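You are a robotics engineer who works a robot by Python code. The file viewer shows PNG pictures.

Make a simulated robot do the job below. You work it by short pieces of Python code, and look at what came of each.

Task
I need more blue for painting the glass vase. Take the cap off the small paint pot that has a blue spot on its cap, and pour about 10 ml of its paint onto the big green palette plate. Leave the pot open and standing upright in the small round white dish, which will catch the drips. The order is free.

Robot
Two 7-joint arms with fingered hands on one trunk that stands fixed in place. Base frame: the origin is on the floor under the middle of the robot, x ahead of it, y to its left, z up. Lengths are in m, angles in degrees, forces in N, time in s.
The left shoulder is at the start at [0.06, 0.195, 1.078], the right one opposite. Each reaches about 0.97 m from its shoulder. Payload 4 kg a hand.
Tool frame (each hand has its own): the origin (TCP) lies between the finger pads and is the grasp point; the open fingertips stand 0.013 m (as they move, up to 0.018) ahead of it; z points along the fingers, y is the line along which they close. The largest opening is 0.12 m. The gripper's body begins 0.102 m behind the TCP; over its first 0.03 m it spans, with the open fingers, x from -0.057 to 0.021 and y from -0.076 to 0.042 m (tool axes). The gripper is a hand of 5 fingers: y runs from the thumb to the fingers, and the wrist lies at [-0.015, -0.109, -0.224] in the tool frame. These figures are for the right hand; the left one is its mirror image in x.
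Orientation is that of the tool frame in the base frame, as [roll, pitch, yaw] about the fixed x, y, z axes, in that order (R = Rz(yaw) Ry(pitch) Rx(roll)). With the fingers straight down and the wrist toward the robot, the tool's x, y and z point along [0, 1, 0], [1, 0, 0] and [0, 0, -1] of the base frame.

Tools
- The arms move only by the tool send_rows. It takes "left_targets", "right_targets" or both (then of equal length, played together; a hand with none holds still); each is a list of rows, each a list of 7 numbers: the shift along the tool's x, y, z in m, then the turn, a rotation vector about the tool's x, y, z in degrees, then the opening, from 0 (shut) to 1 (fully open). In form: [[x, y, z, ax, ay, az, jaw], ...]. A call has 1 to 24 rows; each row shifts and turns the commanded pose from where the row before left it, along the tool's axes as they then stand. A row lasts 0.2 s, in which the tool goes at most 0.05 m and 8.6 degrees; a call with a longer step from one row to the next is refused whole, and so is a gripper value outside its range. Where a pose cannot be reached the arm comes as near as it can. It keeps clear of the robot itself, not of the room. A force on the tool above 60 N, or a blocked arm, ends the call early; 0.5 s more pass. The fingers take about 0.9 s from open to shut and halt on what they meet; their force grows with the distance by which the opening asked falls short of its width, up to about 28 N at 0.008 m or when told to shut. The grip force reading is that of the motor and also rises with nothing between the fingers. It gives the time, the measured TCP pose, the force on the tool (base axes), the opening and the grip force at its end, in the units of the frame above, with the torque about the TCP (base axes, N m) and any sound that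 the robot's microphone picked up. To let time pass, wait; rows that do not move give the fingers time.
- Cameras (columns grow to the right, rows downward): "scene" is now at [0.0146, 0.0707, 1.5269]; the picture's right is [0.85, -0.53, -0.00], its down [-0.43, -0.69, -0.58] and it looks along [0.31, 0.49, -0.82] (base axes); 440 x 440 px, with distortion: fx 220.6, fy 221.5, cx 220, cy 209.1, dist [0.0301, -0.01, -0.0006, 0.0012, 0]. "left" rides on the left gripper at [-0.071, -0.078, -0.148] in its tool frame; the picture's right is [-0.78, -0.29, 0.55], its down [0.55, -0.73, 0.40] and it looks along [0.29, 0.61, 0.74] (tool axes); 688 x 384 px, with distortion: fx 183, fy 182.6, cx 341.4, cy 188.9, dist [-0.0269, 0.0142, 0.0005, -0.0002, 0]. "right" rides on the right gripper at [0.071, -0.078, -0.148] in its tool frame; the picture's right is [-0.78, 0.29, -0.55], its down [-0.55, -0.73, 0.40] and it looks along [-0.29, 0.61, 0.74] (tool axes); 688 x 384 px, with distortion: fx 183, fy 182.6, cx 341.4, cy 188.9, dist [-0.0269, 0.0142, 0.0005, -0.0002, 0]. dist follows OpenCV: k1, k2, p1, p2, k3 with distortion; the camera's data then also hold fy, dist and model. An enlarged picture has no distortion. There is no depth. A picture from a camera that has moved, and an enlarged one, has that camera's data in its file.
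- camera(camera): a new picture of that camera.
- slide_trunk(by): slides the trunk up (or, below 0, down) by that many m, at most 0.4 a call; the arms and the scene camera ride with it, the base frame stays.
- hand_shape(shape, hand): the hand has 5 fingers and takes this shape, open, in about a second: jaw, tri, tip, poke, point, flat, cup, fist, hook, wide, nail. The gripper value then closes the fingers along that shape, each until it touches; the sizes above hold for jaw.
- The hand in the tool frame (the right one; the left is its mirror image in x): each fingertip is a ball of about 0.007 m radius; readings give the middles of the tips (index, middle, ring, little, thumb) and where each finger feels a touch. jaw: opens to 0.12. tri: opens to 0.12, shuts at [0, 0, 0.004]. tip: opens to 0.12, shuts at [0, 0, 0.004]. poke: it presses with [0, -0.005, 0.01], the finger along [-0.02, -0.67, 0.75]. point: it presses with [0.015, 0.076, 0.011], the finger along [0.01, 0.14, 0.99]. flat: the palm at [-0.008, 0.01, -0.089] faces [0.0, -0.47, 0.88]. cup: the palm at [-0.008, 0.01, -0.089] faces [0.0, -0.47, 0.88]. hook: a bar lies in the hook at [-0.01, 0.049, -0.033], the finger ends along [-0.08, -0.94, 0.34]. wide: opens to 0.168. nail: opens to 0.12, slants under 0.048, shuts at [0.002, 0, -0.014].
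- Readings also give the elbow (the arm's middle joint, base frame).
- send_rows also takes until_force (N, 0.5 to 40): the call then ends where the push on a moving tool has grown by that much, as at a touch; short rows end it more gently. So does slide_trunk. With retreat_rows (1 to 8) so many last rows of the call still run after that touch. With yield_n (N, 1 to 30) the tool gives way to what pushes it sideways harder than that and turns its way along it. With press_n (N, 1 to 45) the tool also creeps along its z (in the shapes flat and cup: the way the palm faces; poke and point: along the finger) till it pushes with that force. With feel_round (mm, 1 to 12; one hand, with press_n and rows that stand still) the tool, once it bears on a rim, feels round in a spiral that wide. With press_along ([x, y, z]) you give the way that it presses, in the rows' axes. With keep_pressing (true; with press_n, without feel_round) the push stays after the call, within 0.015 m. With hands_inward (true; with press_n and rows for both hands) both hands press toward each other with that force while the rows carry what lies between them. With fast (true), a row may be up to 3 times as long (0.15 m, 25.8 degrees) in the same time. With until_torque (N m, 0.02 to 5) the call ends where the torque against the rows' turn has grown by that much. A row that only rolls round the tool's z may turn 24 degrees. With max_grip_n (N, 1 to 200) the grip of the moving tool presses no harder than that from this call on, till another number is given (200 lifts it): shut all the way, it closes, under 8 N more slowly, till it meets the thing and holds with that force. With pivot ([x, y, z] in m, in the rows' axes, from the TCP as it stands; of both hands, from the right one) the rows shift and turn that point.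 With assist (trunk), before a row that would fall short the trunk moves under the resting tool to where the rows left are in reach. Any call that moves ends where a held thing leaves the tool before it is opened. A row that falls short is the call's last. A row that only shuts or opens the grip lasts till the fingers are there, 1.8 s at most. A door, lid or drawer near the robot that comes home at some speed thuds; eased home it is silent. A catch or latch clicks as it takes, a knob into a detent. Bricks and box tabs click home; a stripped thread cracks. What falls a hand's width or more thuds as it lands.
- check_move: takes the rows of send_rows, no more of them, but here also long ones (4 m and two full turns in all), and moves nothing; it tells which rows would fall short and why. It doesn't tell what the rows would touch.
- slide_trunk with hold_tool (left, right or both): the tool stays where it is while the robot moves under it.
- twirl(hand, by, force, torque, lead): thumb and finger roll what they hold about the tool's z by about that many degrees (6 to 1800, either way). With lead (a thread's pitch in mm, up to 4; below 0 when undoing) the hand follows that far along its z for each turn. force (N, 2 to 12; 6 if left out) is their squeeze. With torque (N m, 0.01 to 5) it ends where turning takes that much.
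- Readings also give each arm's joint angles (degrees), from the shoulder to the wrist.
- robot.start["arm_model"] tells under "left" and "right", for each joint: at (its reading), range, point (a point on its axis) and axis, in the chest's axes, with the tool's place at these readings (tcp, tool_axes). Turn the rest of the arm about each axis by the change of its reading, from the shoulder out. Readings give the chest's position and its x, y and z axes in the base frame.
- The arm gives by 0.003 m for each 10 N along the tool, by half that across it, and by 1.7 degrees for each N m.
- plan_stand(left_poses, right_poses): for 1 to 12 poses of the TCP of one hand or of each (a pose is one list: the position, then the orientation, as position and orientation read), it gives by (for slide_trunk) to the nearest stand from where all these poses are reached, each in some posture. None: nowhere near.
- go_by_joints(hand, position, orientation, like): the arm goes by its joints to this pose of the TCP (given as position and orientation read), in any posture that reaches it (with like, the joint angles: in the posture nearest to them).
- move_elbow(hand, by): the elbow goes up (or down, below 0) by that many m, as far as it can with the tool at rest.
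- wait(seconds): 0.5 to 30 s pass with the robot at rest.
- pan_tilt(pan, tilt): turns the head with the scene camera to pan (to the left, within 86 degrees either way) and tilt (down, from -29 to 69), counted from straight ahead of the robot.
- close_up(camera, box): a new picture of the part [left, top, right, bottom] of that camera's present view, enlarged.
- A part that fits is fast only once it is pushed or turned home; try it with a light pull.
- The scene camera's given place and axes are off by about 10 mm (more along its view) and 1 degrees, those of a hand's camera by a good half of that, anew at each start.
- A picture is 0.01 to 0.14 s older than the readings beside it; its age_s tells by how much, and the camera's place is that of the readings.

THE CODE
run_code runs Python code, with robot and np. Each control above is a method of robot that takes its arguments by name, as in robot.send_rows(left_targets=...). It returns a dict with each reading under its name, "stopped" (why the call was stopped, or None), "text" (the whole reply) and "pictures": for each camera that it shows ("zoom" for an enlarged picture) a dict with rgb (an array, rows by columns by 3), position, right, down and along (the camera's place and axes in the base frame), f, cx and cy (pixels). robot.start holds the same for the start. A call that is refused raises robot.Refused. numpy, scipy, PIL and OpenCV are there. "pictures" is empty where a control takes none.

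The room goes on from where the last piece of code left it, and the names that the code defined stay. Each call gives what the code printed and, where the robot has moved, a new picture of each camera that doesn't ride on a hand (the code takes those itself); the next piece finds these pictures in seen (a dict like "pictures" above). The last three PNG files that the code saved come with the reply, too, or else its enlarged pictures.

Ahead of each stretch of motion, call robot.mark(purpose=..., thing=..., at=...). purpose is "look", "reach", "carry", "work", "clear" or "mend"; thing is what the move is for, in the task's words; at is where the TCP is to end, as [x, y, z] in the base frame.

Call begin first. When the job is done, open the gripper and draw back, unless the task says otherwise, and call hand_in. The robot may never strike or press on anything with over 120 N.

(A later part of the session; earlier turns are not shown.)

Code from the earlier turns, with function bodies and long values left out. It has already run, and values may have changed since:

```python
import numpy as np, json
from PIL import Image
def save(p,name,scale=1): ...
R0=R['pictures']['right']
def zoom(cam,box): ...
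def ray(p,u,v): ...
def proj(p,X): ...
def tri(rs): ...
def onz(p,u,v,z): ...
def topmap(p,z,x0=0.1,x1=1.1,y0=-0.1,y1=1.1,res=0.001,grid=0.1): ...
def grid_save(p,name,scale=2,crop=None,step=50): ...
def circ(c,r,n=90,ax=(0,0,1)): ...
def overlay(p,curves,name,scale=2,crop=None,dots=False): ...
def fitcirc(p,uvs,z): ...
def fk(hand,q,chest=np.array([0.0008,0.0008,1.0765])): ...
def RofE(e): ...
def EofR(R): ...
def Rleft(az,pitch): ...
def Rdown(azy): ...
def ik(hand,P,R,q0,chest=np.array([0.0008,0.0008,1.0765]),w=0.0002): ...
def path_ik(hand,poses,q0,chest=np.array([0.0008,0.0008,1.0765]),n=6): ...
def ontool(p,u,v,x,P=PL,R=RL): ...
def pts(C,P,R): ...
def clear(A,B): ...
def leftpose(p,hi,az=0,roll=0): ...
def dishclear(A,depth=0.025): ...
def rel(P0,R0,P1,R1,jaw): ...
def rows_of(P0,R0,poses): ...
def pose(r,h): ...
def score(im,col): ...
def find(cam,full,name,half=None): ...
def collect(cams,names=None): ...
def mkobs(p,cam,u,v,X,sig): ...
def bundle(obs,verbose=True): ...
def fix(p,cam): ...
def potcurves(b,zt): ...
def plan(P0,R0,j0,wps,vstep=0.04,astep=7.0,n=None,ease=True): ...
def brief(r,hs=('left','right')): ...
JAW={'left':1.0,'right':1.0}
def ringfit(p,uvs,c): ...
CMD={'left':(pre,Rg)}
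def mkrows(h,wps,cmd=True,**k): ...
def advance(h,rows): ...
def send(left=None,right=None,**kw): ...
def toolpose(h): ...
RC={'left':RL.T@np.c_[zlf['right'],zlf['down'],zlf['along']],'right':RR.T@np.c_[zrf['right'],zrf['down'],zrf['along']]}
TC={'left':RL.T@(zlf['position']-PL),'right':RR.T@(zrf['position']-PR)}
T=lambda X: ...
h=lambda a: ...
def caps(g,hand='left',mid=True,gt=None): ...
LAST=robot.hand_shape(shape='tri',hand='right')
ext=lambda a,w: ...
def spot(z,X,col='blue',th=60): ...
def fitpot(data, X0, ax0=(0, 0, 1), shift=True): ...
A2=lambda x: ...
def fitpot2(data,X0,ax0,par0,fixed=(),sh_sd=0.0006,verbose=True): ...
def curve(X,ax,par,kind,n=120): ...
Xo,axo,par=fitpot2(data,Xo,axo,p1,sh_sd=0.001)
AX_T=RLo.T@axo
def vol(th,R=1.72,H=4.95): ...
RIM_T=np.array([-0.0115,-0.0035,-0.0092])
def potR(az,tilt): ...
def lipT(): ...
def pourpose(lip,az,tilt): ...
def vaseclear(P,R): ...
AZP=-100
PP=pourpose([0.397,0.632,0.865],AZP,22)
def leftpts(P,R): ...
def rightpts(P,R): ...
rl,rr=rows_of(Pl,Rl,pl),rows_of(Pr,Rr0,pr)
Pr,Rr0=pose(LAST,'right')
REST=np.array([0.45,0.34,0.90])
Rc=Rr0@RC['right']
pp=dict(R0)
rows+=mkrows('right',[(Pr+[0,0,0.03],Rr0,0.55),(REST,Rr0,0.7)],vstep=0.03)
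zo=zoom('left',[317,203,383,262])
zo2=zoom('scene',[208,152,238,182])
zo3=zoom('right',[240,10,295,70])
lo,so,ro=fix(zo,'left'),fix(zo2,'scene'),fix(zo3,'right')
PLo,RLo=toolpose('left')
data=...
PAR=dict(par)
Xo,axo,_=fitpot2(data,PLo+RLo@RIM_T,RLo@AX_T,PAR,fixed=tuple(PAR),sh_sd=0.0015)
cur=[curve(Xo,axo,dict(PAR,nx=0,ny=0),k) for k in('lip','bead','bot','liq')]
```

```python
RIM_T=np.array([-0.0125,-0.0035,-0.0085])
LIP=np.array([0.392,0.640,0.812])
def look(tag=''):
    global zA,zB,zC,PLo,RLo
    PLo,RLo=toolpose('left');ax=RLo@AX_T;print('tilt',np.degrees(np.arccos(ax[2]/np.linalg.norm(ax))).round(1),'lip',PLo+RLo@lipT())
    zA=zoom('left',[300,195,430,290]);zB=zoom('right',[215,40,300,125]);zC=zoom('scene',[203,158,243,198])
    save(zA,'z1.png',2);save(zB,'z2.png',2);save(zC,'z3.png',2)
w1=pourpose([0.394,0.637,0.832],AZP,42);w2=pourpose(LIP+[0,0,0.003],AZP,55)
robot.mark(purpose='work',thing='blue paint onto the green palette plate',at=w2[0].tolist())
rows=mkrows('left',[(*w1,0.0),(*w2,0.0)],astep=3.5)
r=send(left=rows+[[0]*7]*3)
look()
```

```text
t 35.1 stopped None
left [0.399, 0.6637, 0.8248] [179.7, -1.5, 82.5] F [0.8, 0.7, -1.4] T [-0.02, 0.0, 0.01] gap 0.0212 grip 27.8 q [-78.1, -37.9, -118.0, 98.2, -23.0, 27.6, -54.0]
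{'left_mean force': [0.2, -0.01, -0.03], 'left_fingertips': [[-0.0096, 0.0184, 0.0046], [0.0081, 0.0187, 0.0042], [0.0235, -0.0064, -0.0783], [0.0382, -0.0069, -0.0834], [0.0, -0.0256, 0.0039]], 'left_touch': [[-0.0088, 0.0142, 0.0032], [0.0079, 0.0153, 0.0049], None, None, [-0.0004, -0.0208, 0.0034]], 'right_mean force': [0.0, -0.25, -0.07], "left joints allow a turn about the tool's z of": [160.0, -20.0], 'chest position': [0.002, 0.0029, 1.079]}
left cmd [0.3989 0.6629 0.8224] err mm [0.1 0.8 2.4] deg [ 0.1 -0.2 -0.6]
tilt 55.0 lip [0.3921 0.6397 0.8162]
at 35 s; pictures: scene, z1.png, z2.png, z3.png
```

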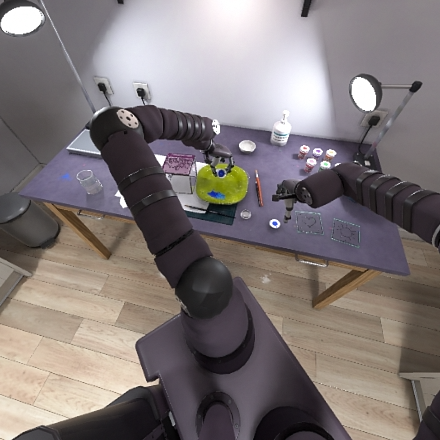

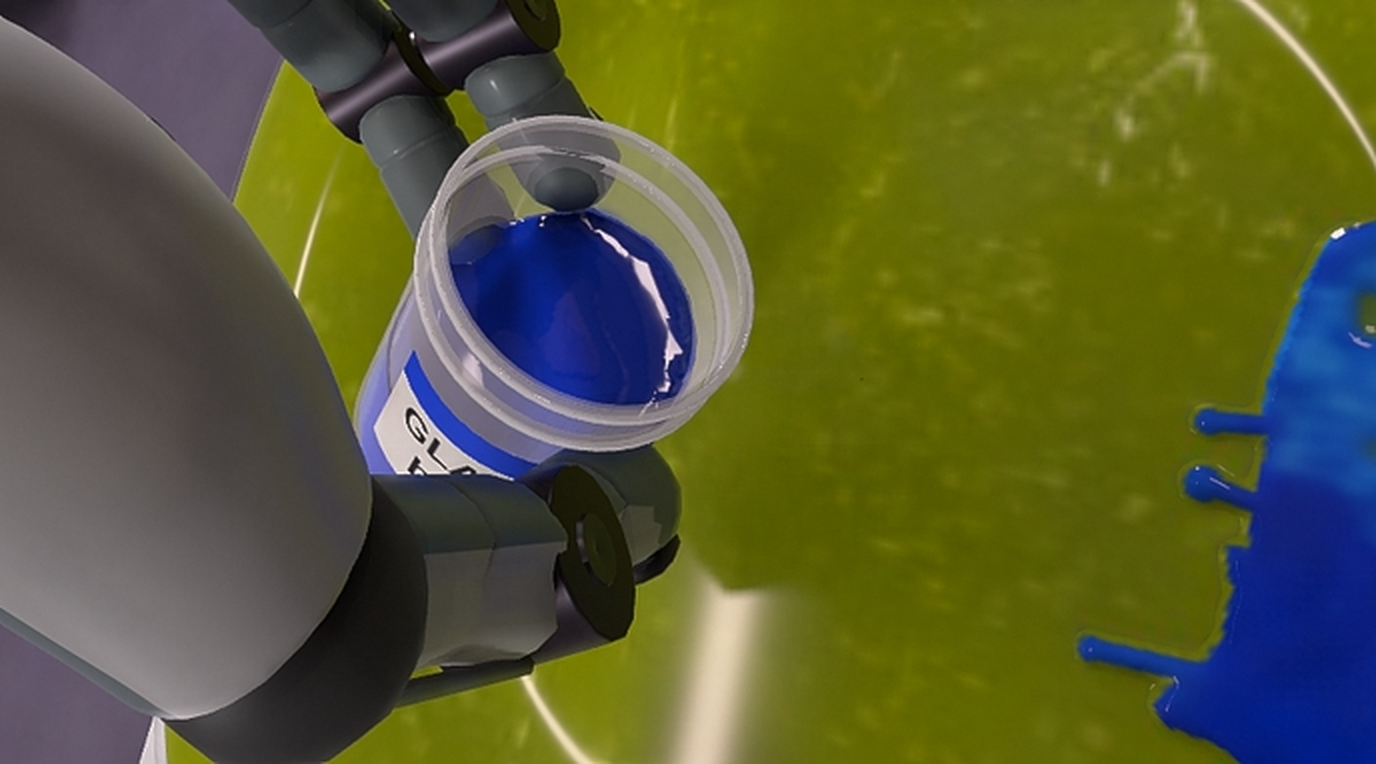

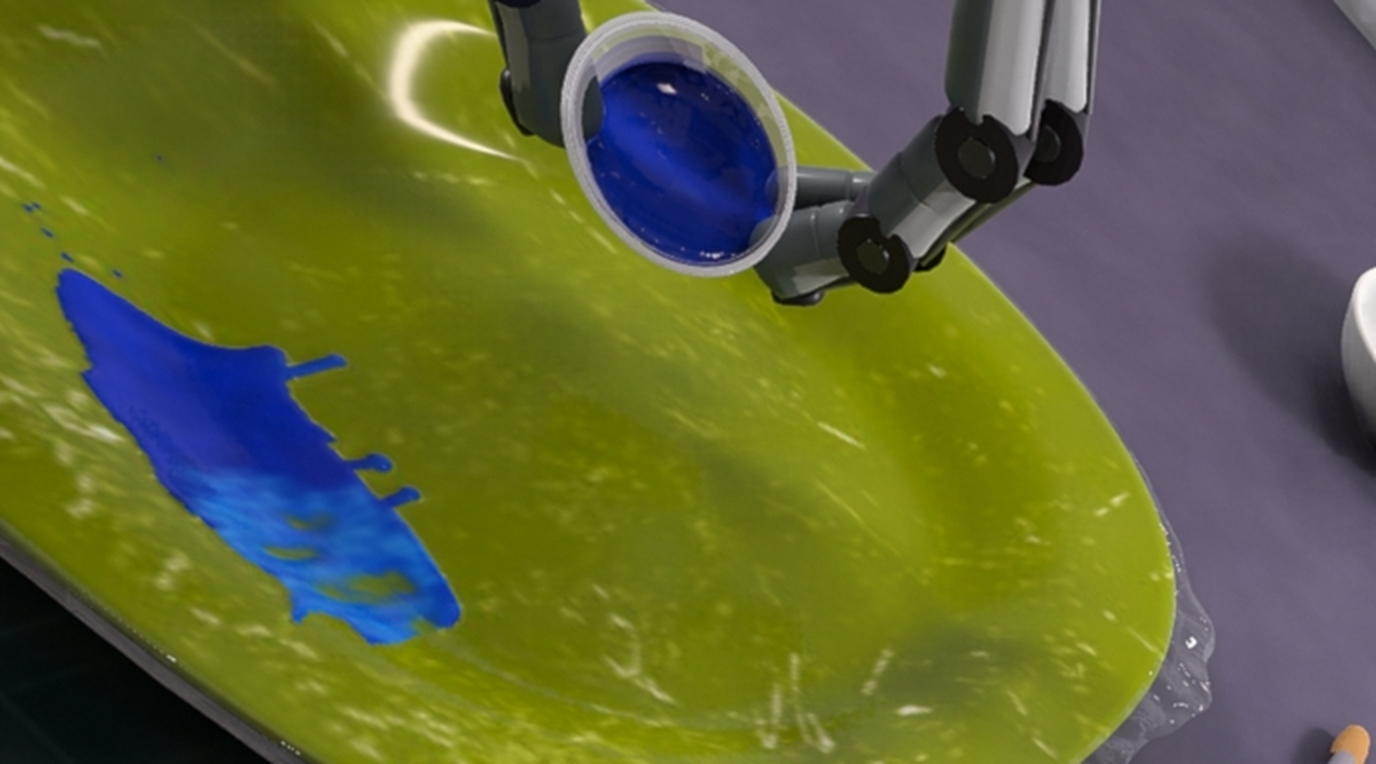

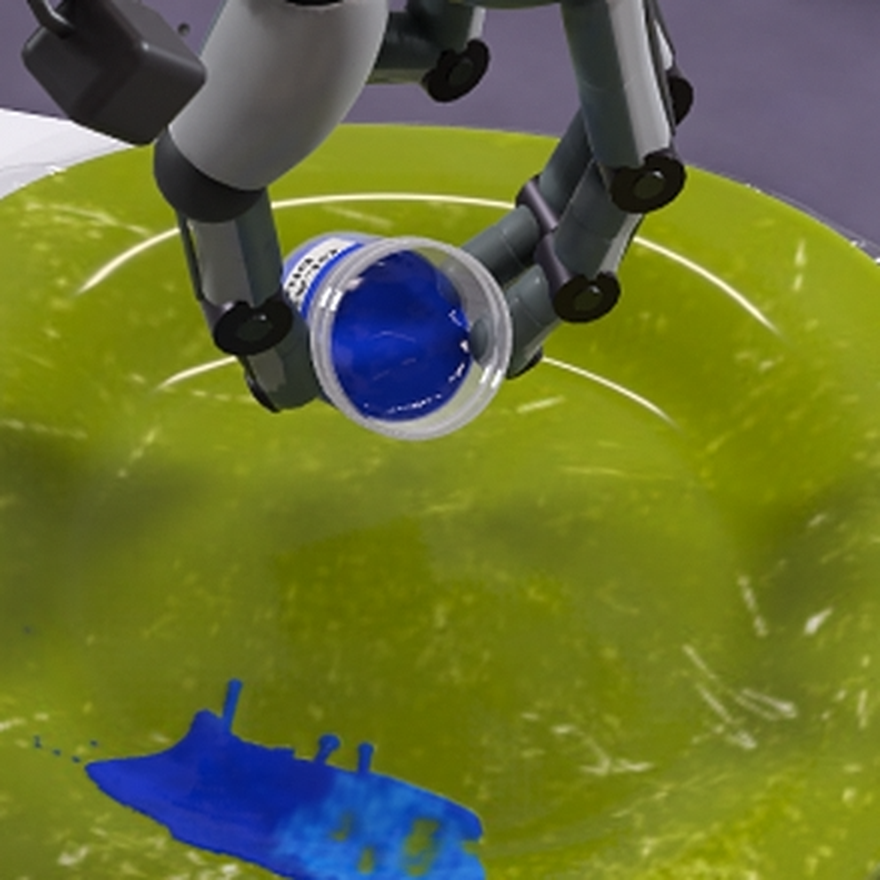

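```python
import time
prev=zA
LAST=robot.wait(seconds=2);brief(LAST,['left'])
look()
Image.fromarray(np.hstack([prev['rgb'][30:280,160:420],zA['rgb'][30:280,160:420]]).astype(np.uint8)).resize((1300,625),Image.BICUBIC).save('z1.png')
```

```text
t 37.4 stopped None
left [0.3992, 0.6636, 0.8249] [179.8, -1.4, 82.5] F [0.6, -0.7, -0.1] T [-0.01, -0.01, 0.0] gap 0.0212 grip 27.9 q [-78.1, -38.0, -118.0, 98.1, -23.0, 27.7, -54.0]
{'left_mean force': [-0.01, 0.0, -0.27], 'left_fingertips': [[-0.0096, 0.0184, 0.0046], [0.0081, 0.0187, 0.0042], [0.0235, -0.0064, -0.0783], [0.0382, -0.0069, -0.0834], [0.0, -0.0256, 0.0039]], 'left_touch': [[-0.0089, 0.0138, 0.0041], [0.0084, 0.0149, 0.0052], None, None, [-0.001, -0.0213, 0.0029]], 'right_mean force': [0.13, -0.26, 0.01], 'chest position': [0.002, 0.0029, 1.079]}
tilt 55.0 lip [0.3922 0.6396 0.8162]
at 37 s; pictures: scene, z2.png, z3.png, z1.png
```

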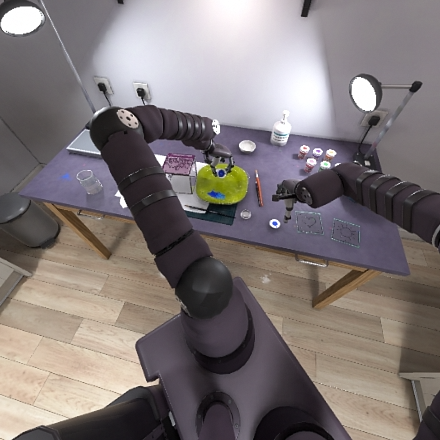

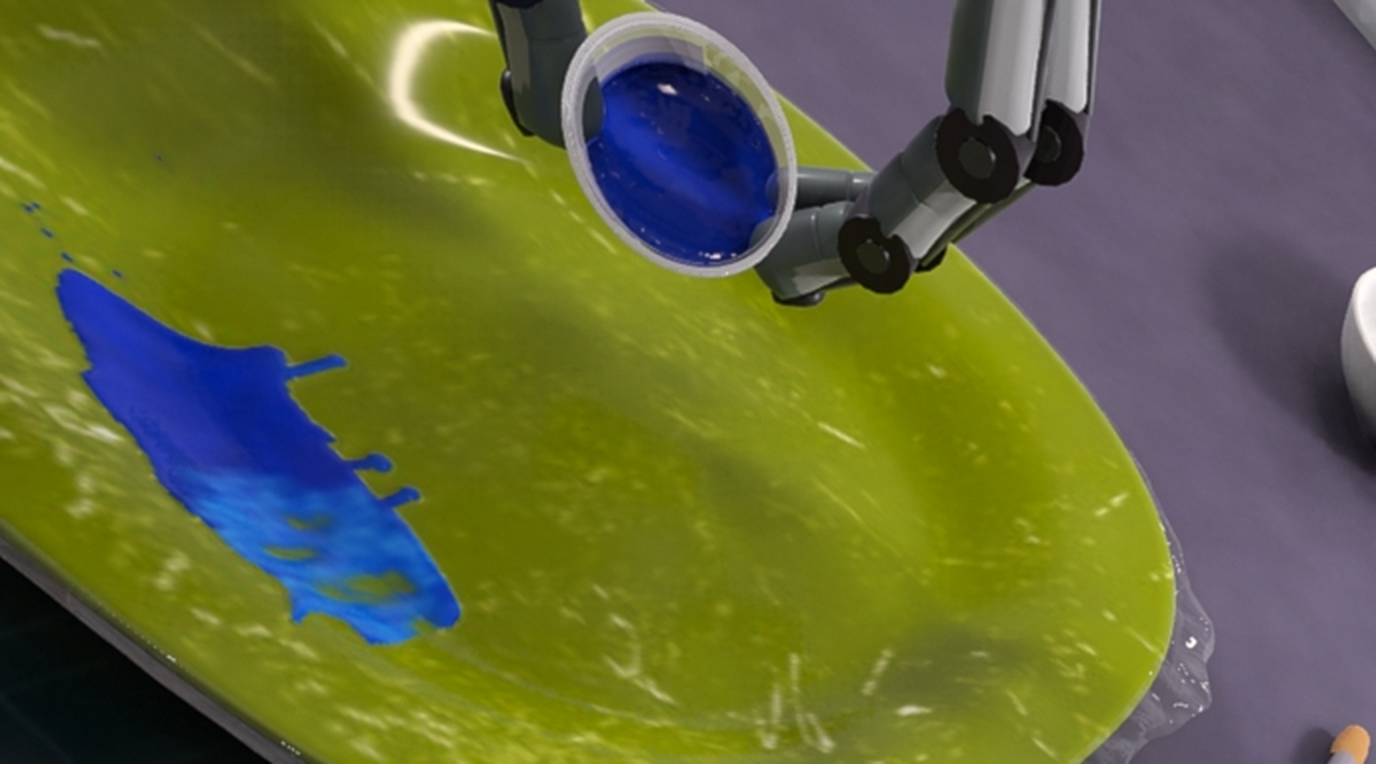

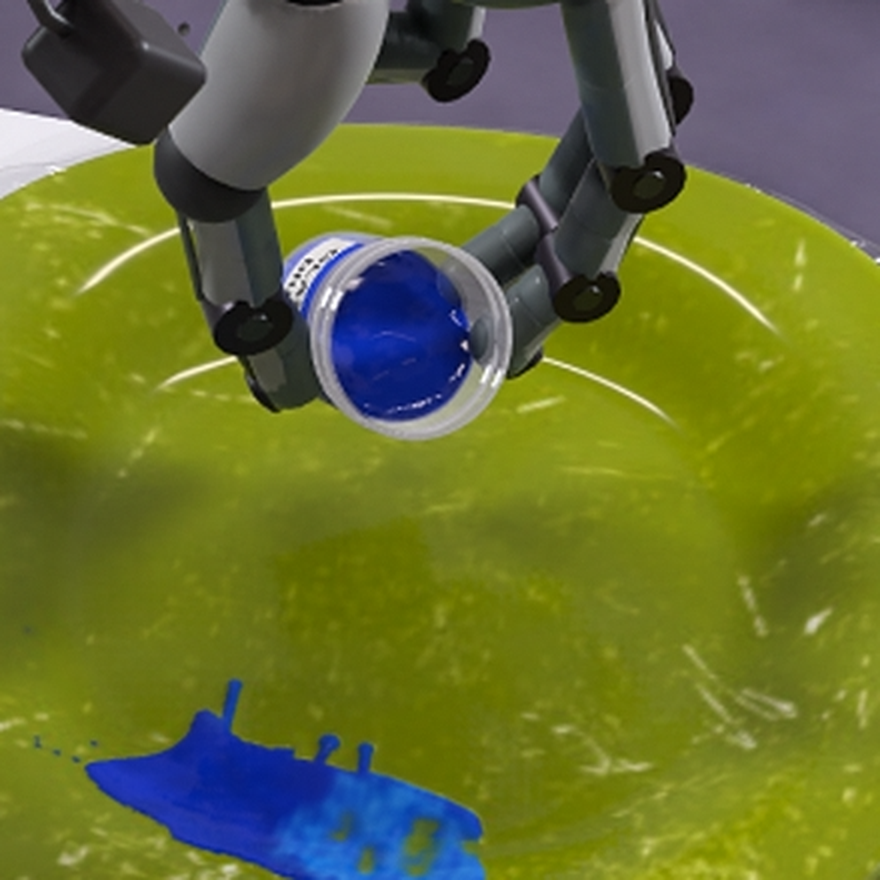

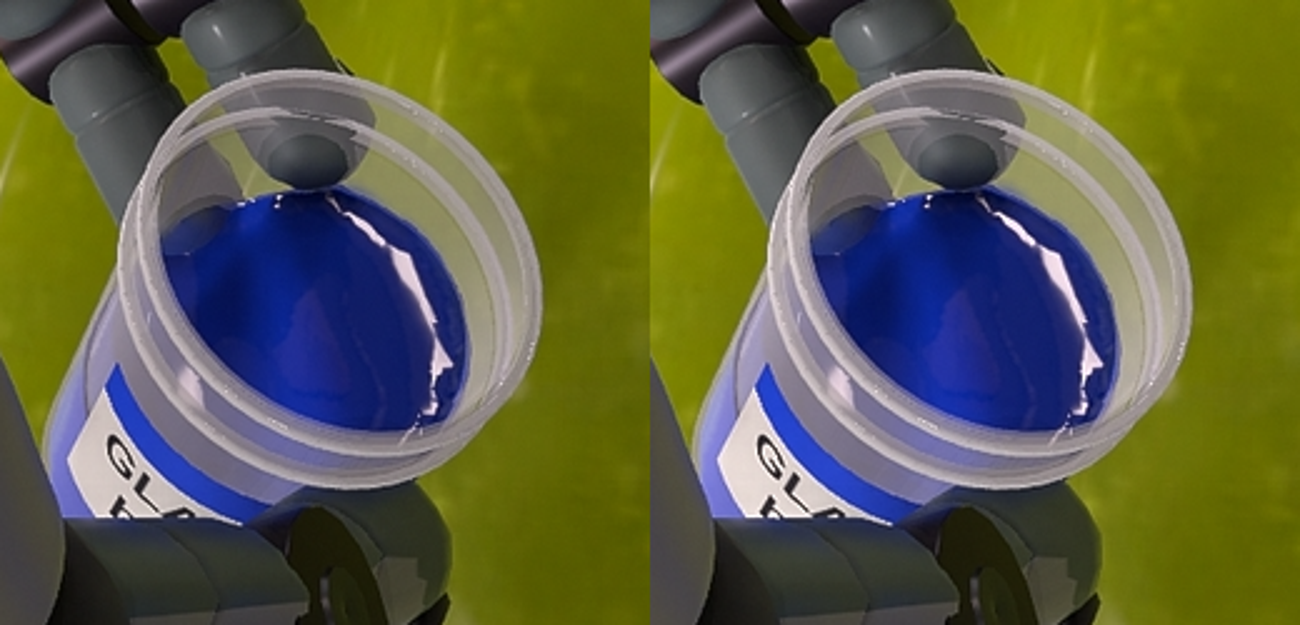

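```python
Pl,Rl=CMD['left']
for az in (-100,-108,-116):
    seq=[pourpose(LIP-[0,0,0.0002*(t-55)],AZP+(az-AZP)*min(1,(t-55)/15),t) for t in range(60,121,5)]
    c=robot.check_move(left_targets=rows_of(Pl,Rl,[(a,b,0) for a,b in seq]));print(az,c['text'].split('\n')[0])
    path_ik('left',seq[1::2],LAST['left_joint angles'])
```

```text
-100 every row is in reach
[0.399 0.661 0.821] [ -81.  -32. -124.  107.  -25.   12.  -53.] err 0.000 elbow [0.06 0.49 1.28] wrist [0.28 0.65 1.04]
[0.398 0.659 0.823] [ -91.  -25. -138.  115.  -24.   -4.  -55.] err 0.000 elbow [0.09 0.46 1.31] wrist [0.28 0.61 1.03]
[0.398 0.656 0.824] [-100.  -22. -147.  120.  -10.  -17.  -71.] err 0.000 elbow [0.11 0.45 1.32] wrist [0.27 0.57 1.02]
[0.397 0.653 0.825] [-101.  -23. -147.  124.   -3.  -30.  -84.] err 0.000 elbow [0.11 0.45 1.32] wrist [0.27 0.53 1.  ]
[0.396 0.649 0.825] [-102.  -26. -147.  129.   -1.  -45.  -92.] err 0.000 elbow [0.12 0.46 1.3 ] wrist [0.26 0.5  0.97]
[0.396 0.645 0.824] [-102.  -31. -147.  131.   -3.  -60. -100.] err 0.000 elbow [0.12 0.48 1.28] wrist [0.25 0.47 0.94]
-108 every row is in reach
[0.401 0.661 0.821] [ -77.  -35. -119.  105.  -26.   17.  -58.] err 0.000 elbow [0.04 0.49 1.26] wrist [0.29 0.66 1.04]
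[0.401 0.658 0.823] [ -78.  -30. -123.  113.  -28.    4.  -62.] err 0.000 elbow [0.05 0.48 1.29] wrist [0.27 0.62 1.03]
[0.4   0.655 0.824] [ -86.  -25. -134.  120.  -24.  -12.  -68.] err 0.000 elbow [0.07 0.46 1.31] wrist [0.26 0.59 1.02]
[0.399 0.652 0.825] [ -92.  -24. -140.  125.  -18.  -27.  -79.] err 0.000 elbow [0.09 0.46 1.31] wrist [0.25 0.55 1.  ]
[0.398 0.648 0.825] [ -94.  -26. -143.  130.  -15.  -41.  -89.] err 0.000 elbow [0.09 0.47 1.3 ] wrist [0.24 0.52 0.97]
[0.396 0.644 0.824] [ -95.  -31. -144.  133.  -16.  -55.  -98.] err 0.000 elbow [0.1  0.48 1.28] wrist [0.23 0.5  0.94]
-116 every row is in reach
[0.402 0.66  0.821] [ -76.  -38. -115.  103.  -27.   23.  -64.] err 0.000 elbow [0.04 0.5  1.25] wrist [0.29 0.67 1.04]
[0.403 0.657 0.823] [ -72.  -37. -114.  110.  -30.   13.  -70.] err 0.000 elbow [0.02 0.5  1.26] wrist [0.27 0.64 1.03]
[0.402 0.654 0.824] [ -73.  -32. -119.  118.  -31.   -3.  -74.] err 0.000 elbow [0.03 0.48 1.28] wrist [0.26 0.6  1.02]
[0.4   0.651 0.825] [ -76.  -29. -125.  125.  -28.  -19.  -82.] err 0.000 elbow [0.04 0.48 1.29] wrist [0.24 0.57 1.  ]
[0.399 0.647 0.825] [ -77.  -31. -128.  129.  -26.  -33.  -92.] err 0.000 elbow [0.04 0.48 1.28] wrist [0.23 0.54 0.97]
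[0.397 0.644 0.824] [ -78.  -35. -130.  133.  -28.  -46. -101.] err 0.000 elbow [0.04 0.5  1.26] wrist [0.21 0.52 0.94]
at 37 s; pictures: scene
```

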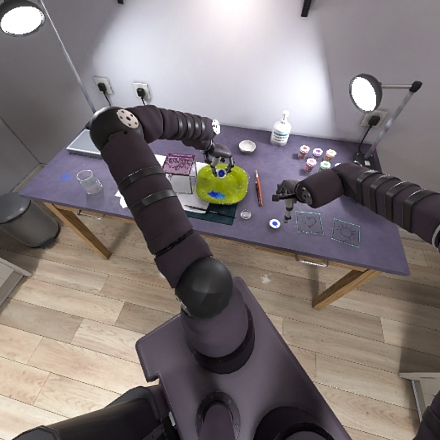

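```python
def tilt_to(t,az,lip,astep=2.0,still=4):
    w=pourpose(lip,az,t)
    robot.mark(purpose='work',thing='blue paint onto the green palette plate',at=w[0].tolist())
    rows=mkrows('left',[(*w,0.0)],astep=astep)
    return send(left=rows+[[0]*7]*still)
r=tilt_to(70,-106,LIP-[0,0,0.004])
look()
```

```text
t 40.4 stopped None
left [0.4001, 0.66, 0.824] [178.9, -16.7, 76.8] F [-0.3, 0.5, -0.4] T [-0.01, -0.01, -0.03] gap 0.0216 grip 27.2 q [-76.9, -31.9, -120.5, 110.5, -27.9, 9.6, -59.6]
{'left_mean force': [-0.15, -0.16, -0.06], 'left_fingertips': [[-0.0096, 0.0184, 0.0046], [0.0081, 0.0187, 0.0042], [0.0235, -0.0064, -0.0783], [0.0382, -0.0069, -0.0834], [0.0, -0.0256, 0.0039]], 'left_touch': [[-0.0097, 0.0139, 0.003], [0.0082, 0.0143, 0.0048], None, None, [0.0002, -0.0215, 0.0027]], 'right_mean force': [0.07, 0.03, 0.11], "left joints allow a turn about the tool's z of": [170.0, -360.0], 'chest position': [0.002, 0.0028, 1.079]}
left cmd [0.4005 0.6595 0.8213] err mm [-0.4  0.5  2.7] deg [ 0.3 -0.3 -0.5]
tilt 70.3 lip [0.3913 0.6402 0.8087]
at 40 s; pictures: scene, z1.png, z2.png, z3.png
```

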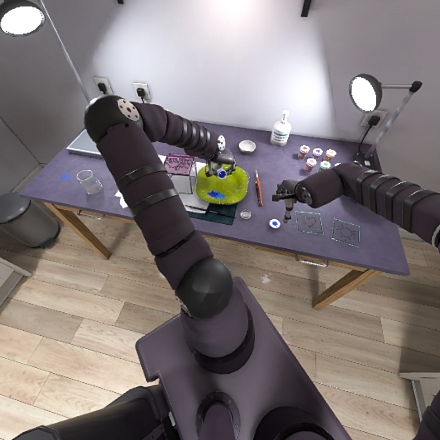

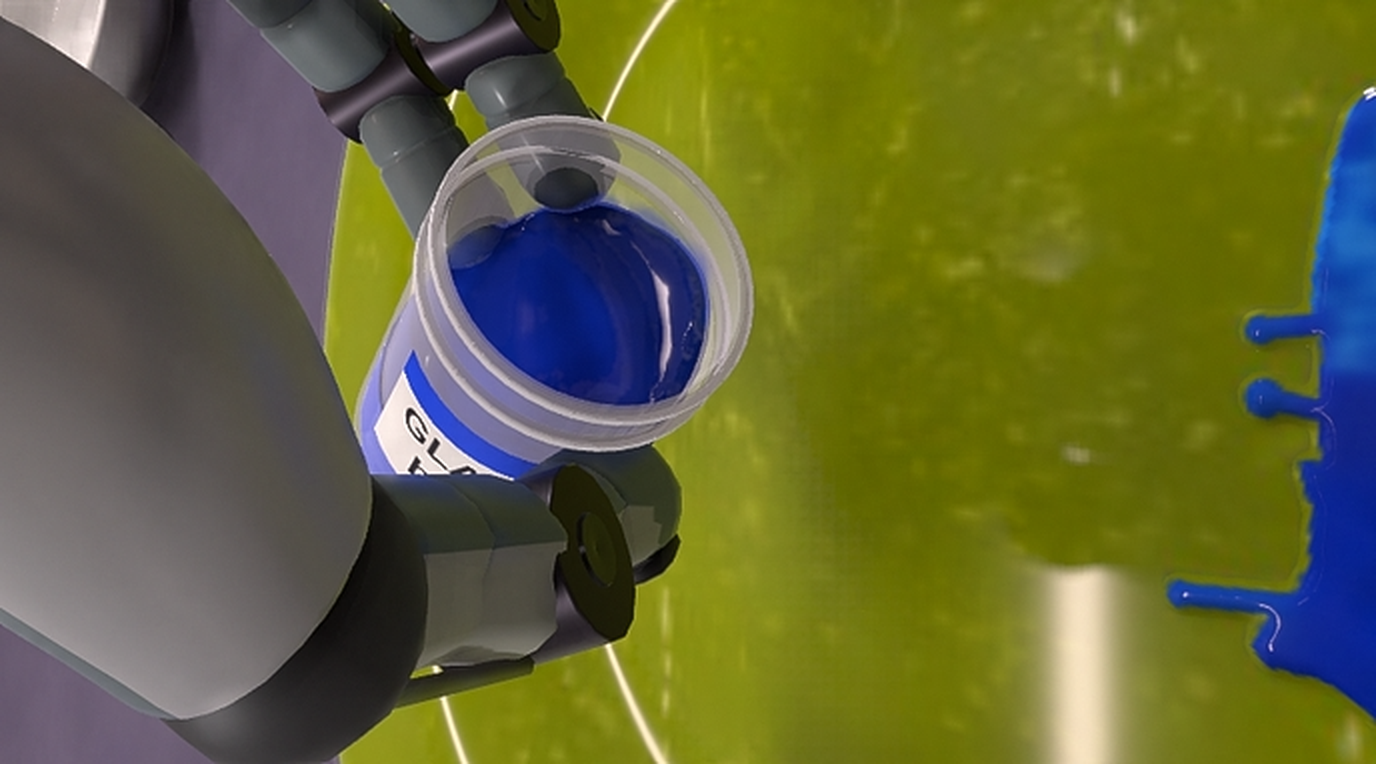

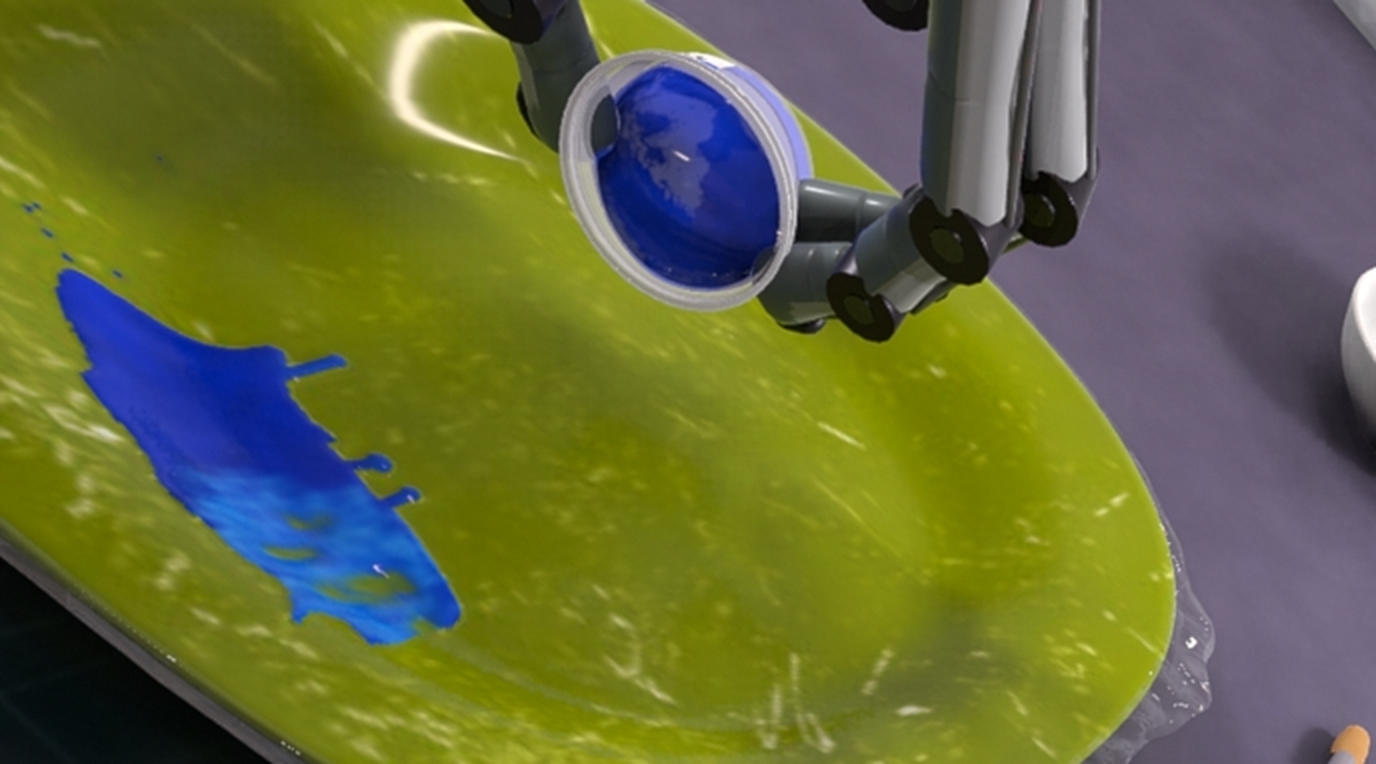

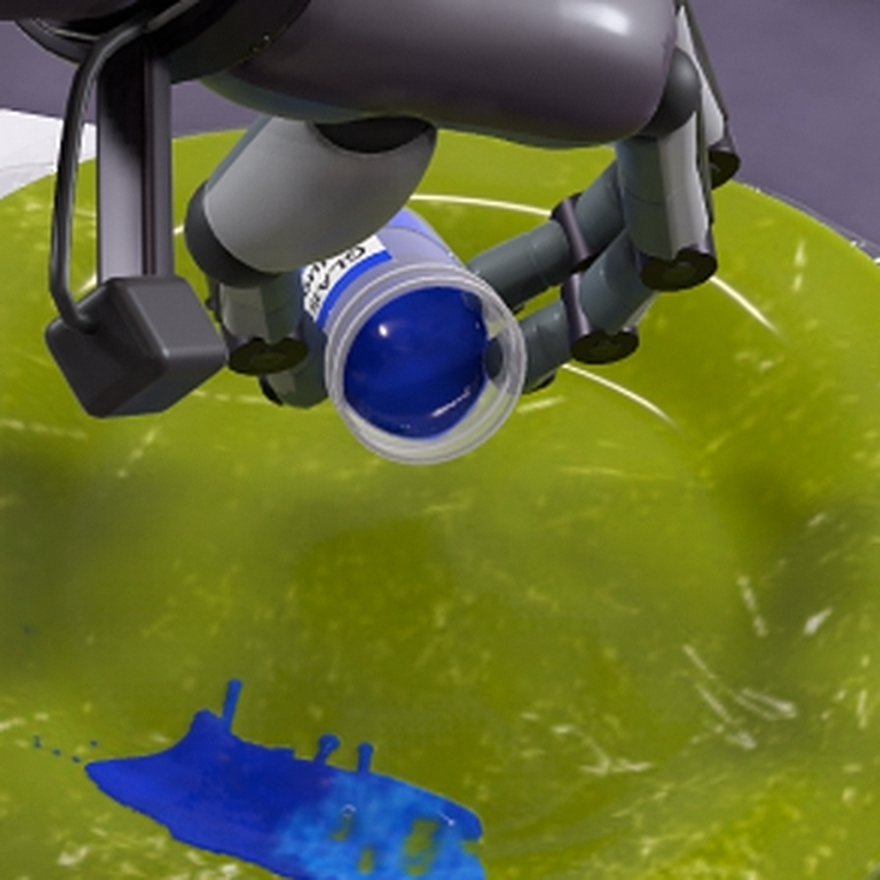

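```python
r=tilt_to(85,-110,LIP-[0,0,0.008])
look()
```

```text
t 43.3 stopped None
left [0.4, 0.6554, 0.8254] [178.0, -31.5, 73.4] F [-0.1, 0.2, -0.1] T [0.0, 0.0, 0.0] gap 0.0216 grip 27.9 q [-81.9, -26.0, -130.1, 120.9, -28.2, -11.5, -67.5]
{'left_mean force': [-0.02, -0.11, -0.27], 'left_fingertips': [[-0.0096, 0.0184, 0.0046], [0.0081, 0.0187, 0.0042], [0.0235, -0.0064, -0.0783], [0.0382, -0.0069, -0.0834], [0.0, -0.0256, 0.0039]], 'left_touch': [[-0.0089, 0.013, 0.0029], [0.0085, 0.0148, 0.0051], None, None, [-0.001, -0.0201, 0.0033]], 'right_mean force': [0.27, 0.1, 0.18], "left joints allow a turn about the tool's z of": [210.0, -360.0], 'chest position': [0.002, 0.0026, 1.079]}
left cmd [0.4004 0.6549 0.8223] err mm [-0.4  0.5  3.1] deg [ 0.1 -0.1 -0.3]
tilt 85.3 lip [0.394  0.6401 0.805 ]
at 43 s; pictures: scene, z1.png, z2.png, z3.png
```

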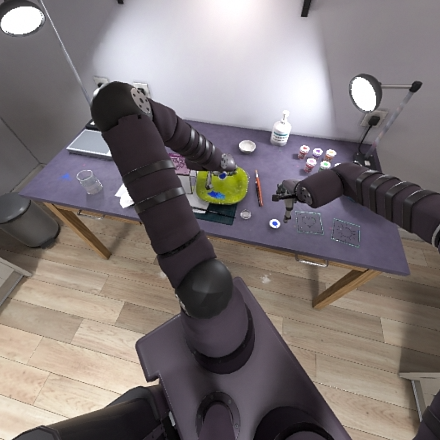

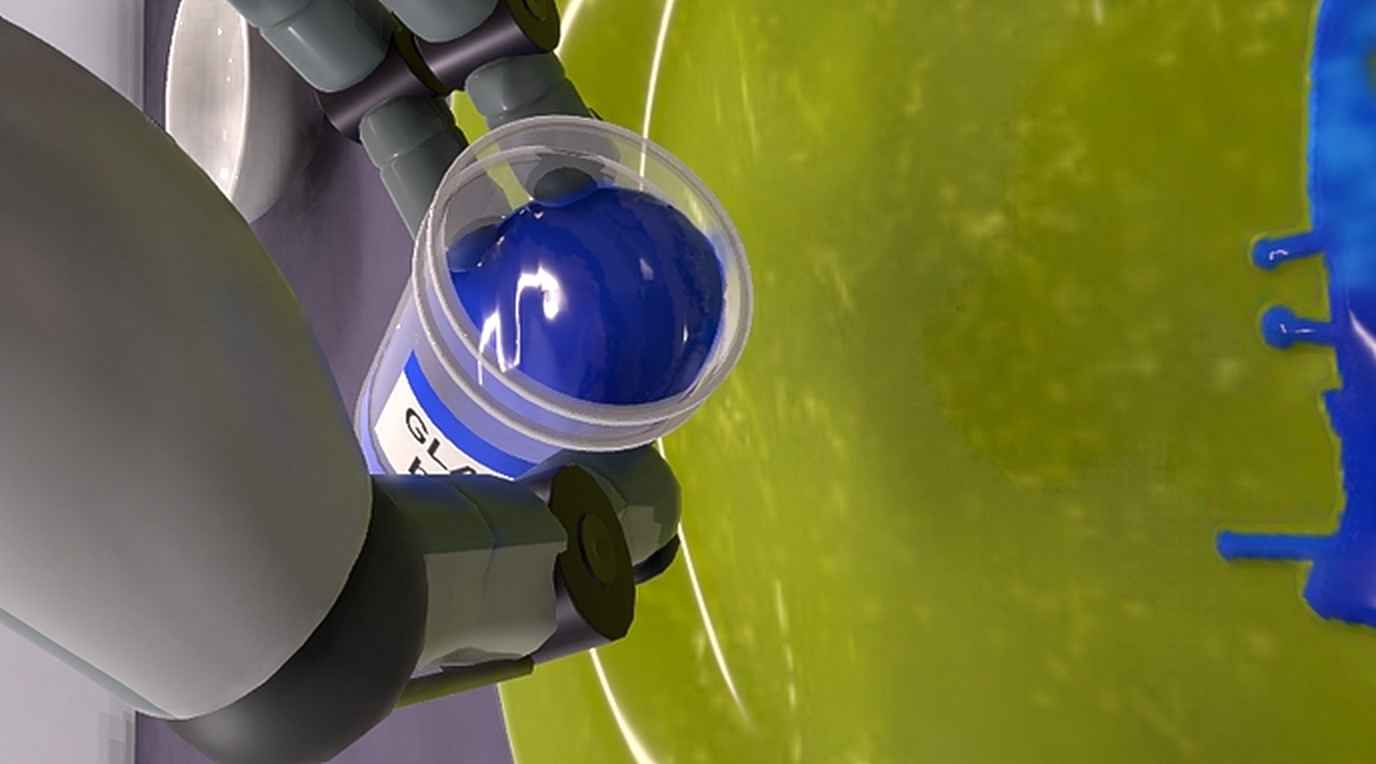

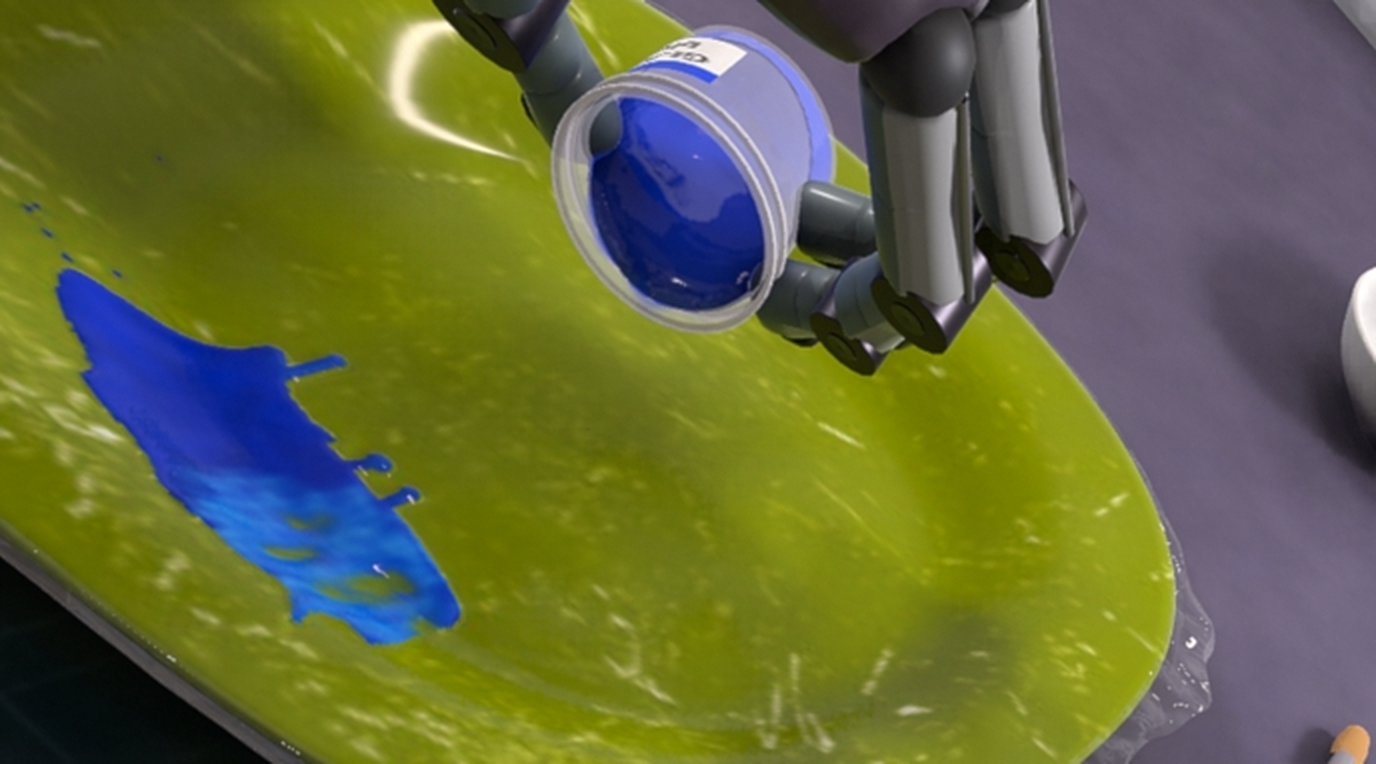

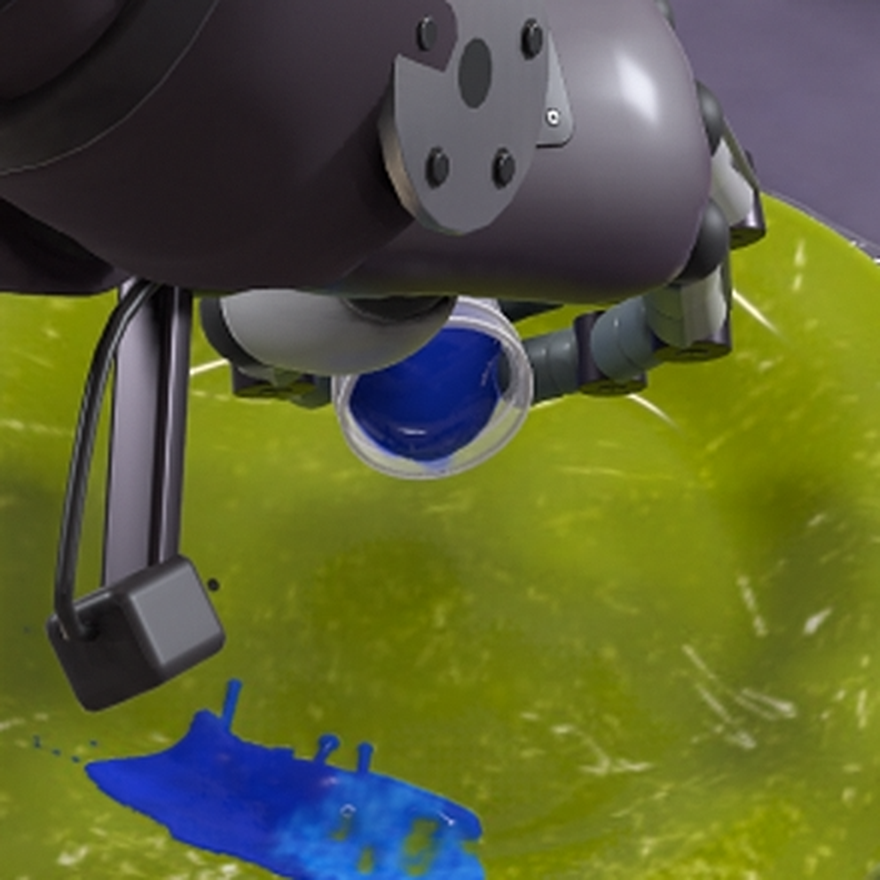

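```python
r=tilt_to(95,-111,LIP-[0,0,0.008],astep=1.5)
look()
```

```text
t 46.1 stopped None
left [0.3998, 0.6529, 0.8278] [177.3, -41.6, 72.9] F [-0.2, 0.0, 1.1] T [-0.01, 0.01, 0.0] gap 0.0216 grip 27.9 q [-80.2, -26.8, -128.2, 125.3, -18.2, -22.7, -85.3]
{'left_mean force': [-0.13, -0.1, -0.43], 'left_fingertips': [[-0.0096, 0.0184, 0.0046], [0.0081, 0.0187, 0.0042], [0.0235, -0.0064, -0.0783], [0.0382, -0.0069, -0.0834], [0.0, -0.0256, 0.0039]], 'left_touch': [[-0.0091, 0.0133, 0.0027], [0.0086, 0.0153, 0.0052], None, None, [0.0004, -0.0212, 0.0033]], 'right_mean force': [-0.11, -0.09, 0.1], "left joints allow a turn about the tool's z of": [220.0, -360.0], 'chest position': [0.002, 0.0026, 1.079]}
left cmd [0.3995 0.6516 0.8249] err mm [0.3 1.3 2.9] deg [ 0.3 -0.1 -0.2]
tilt 95.3 lip [0.3926 0.642  0.8055]
at 47 s; pictures: scene, z1.png, z2.png, z3.png
```

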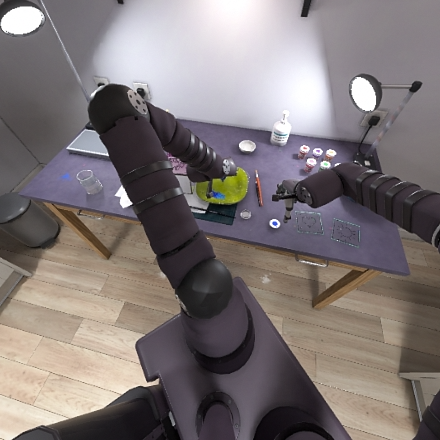

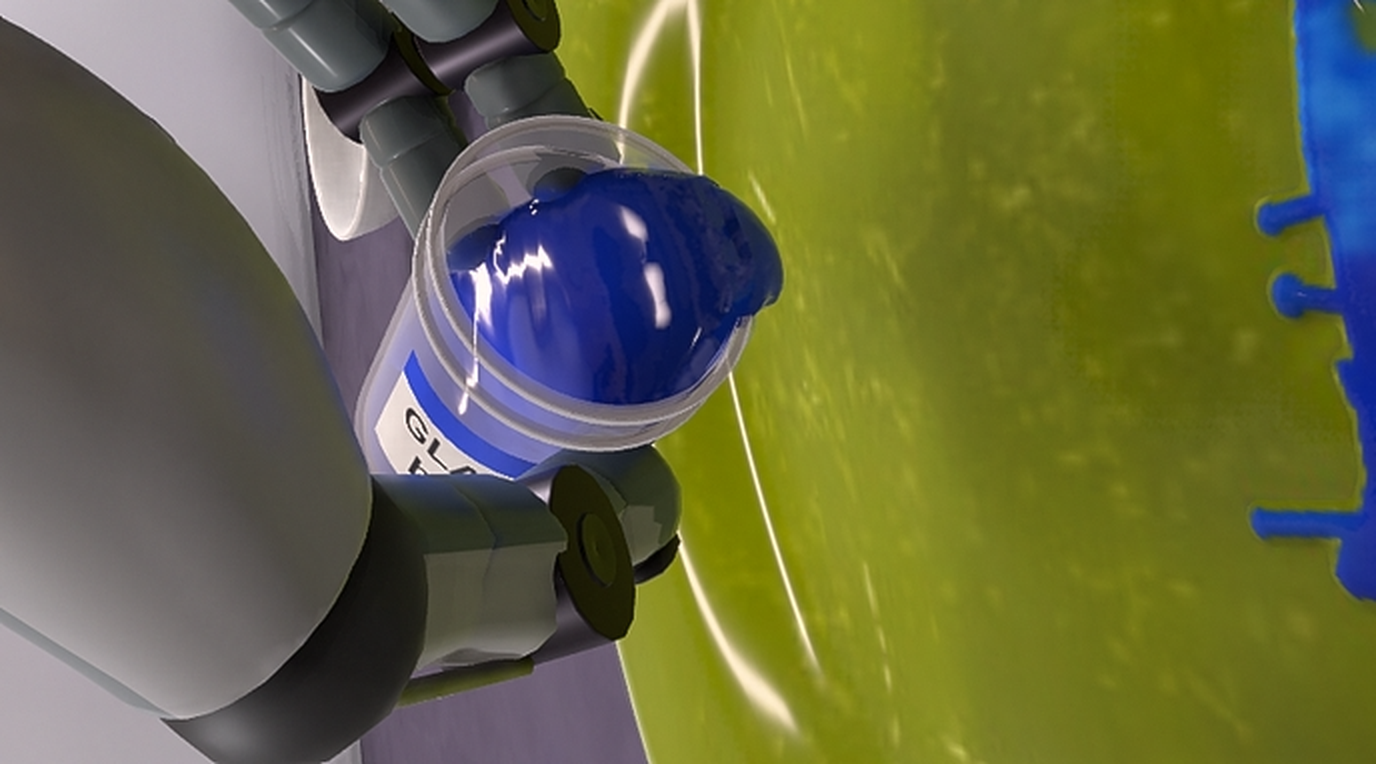

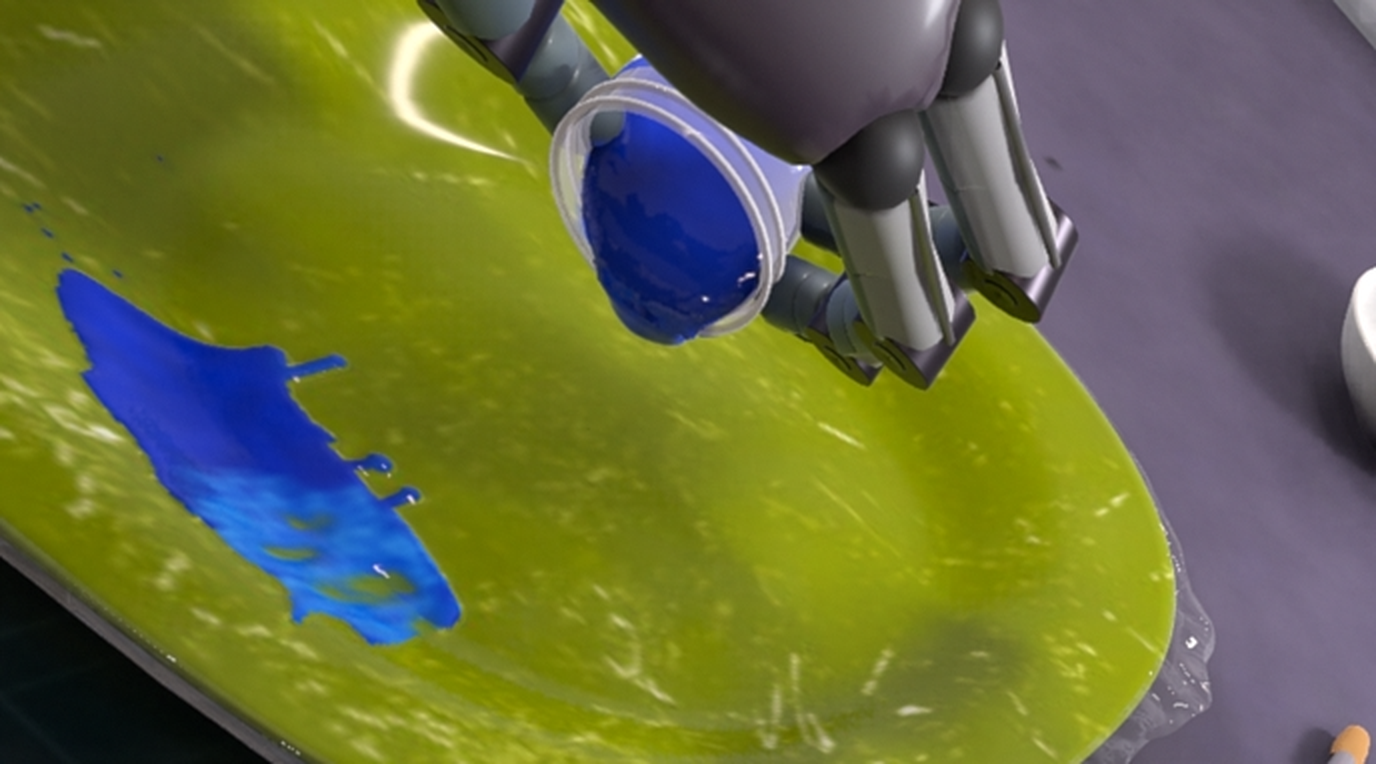

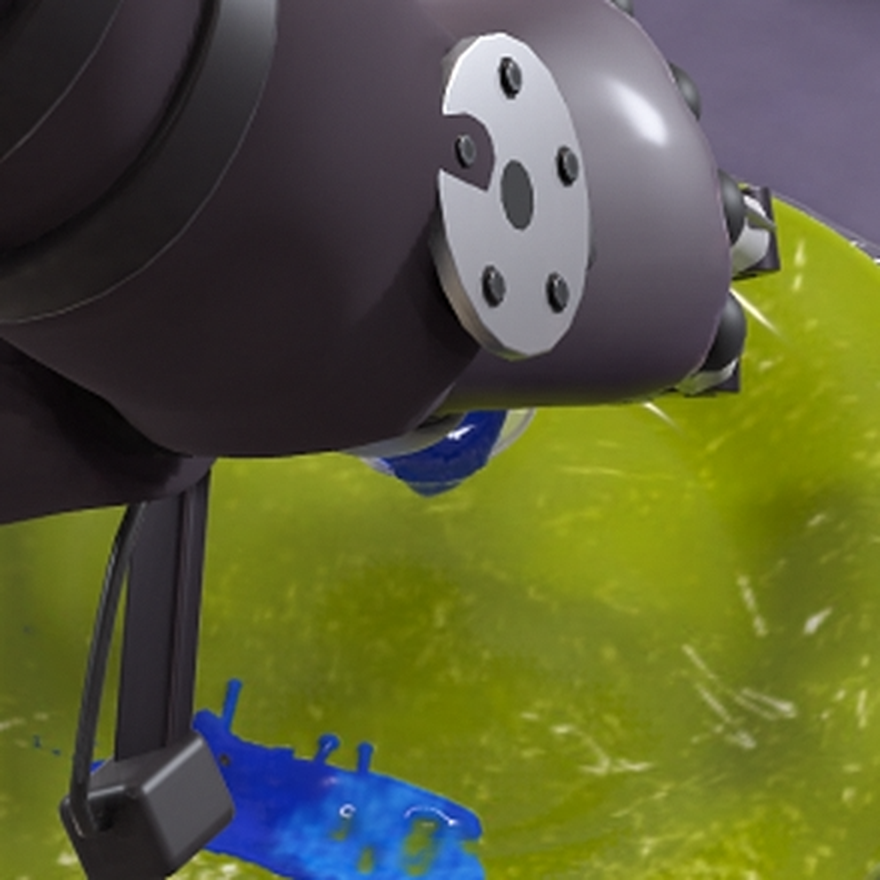

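```python
def look2(n1='z1.png',n2='z2.png'):
    global zA,zB
    zA=zoom('left',[320,195,450,290]);zB=zoom('right',[220,50,290,120])
    if n1: save(zA,n1,2);save(zB,n2,2)
look2(None);a0=zA
LAST=robot.wait(seconds=1);print(LAST['time'])
look2();save(a0,'z3.png',1)
```

```text
48.1
at 48 s; pictures: scene, z1.png, z2.png, z3.png
```

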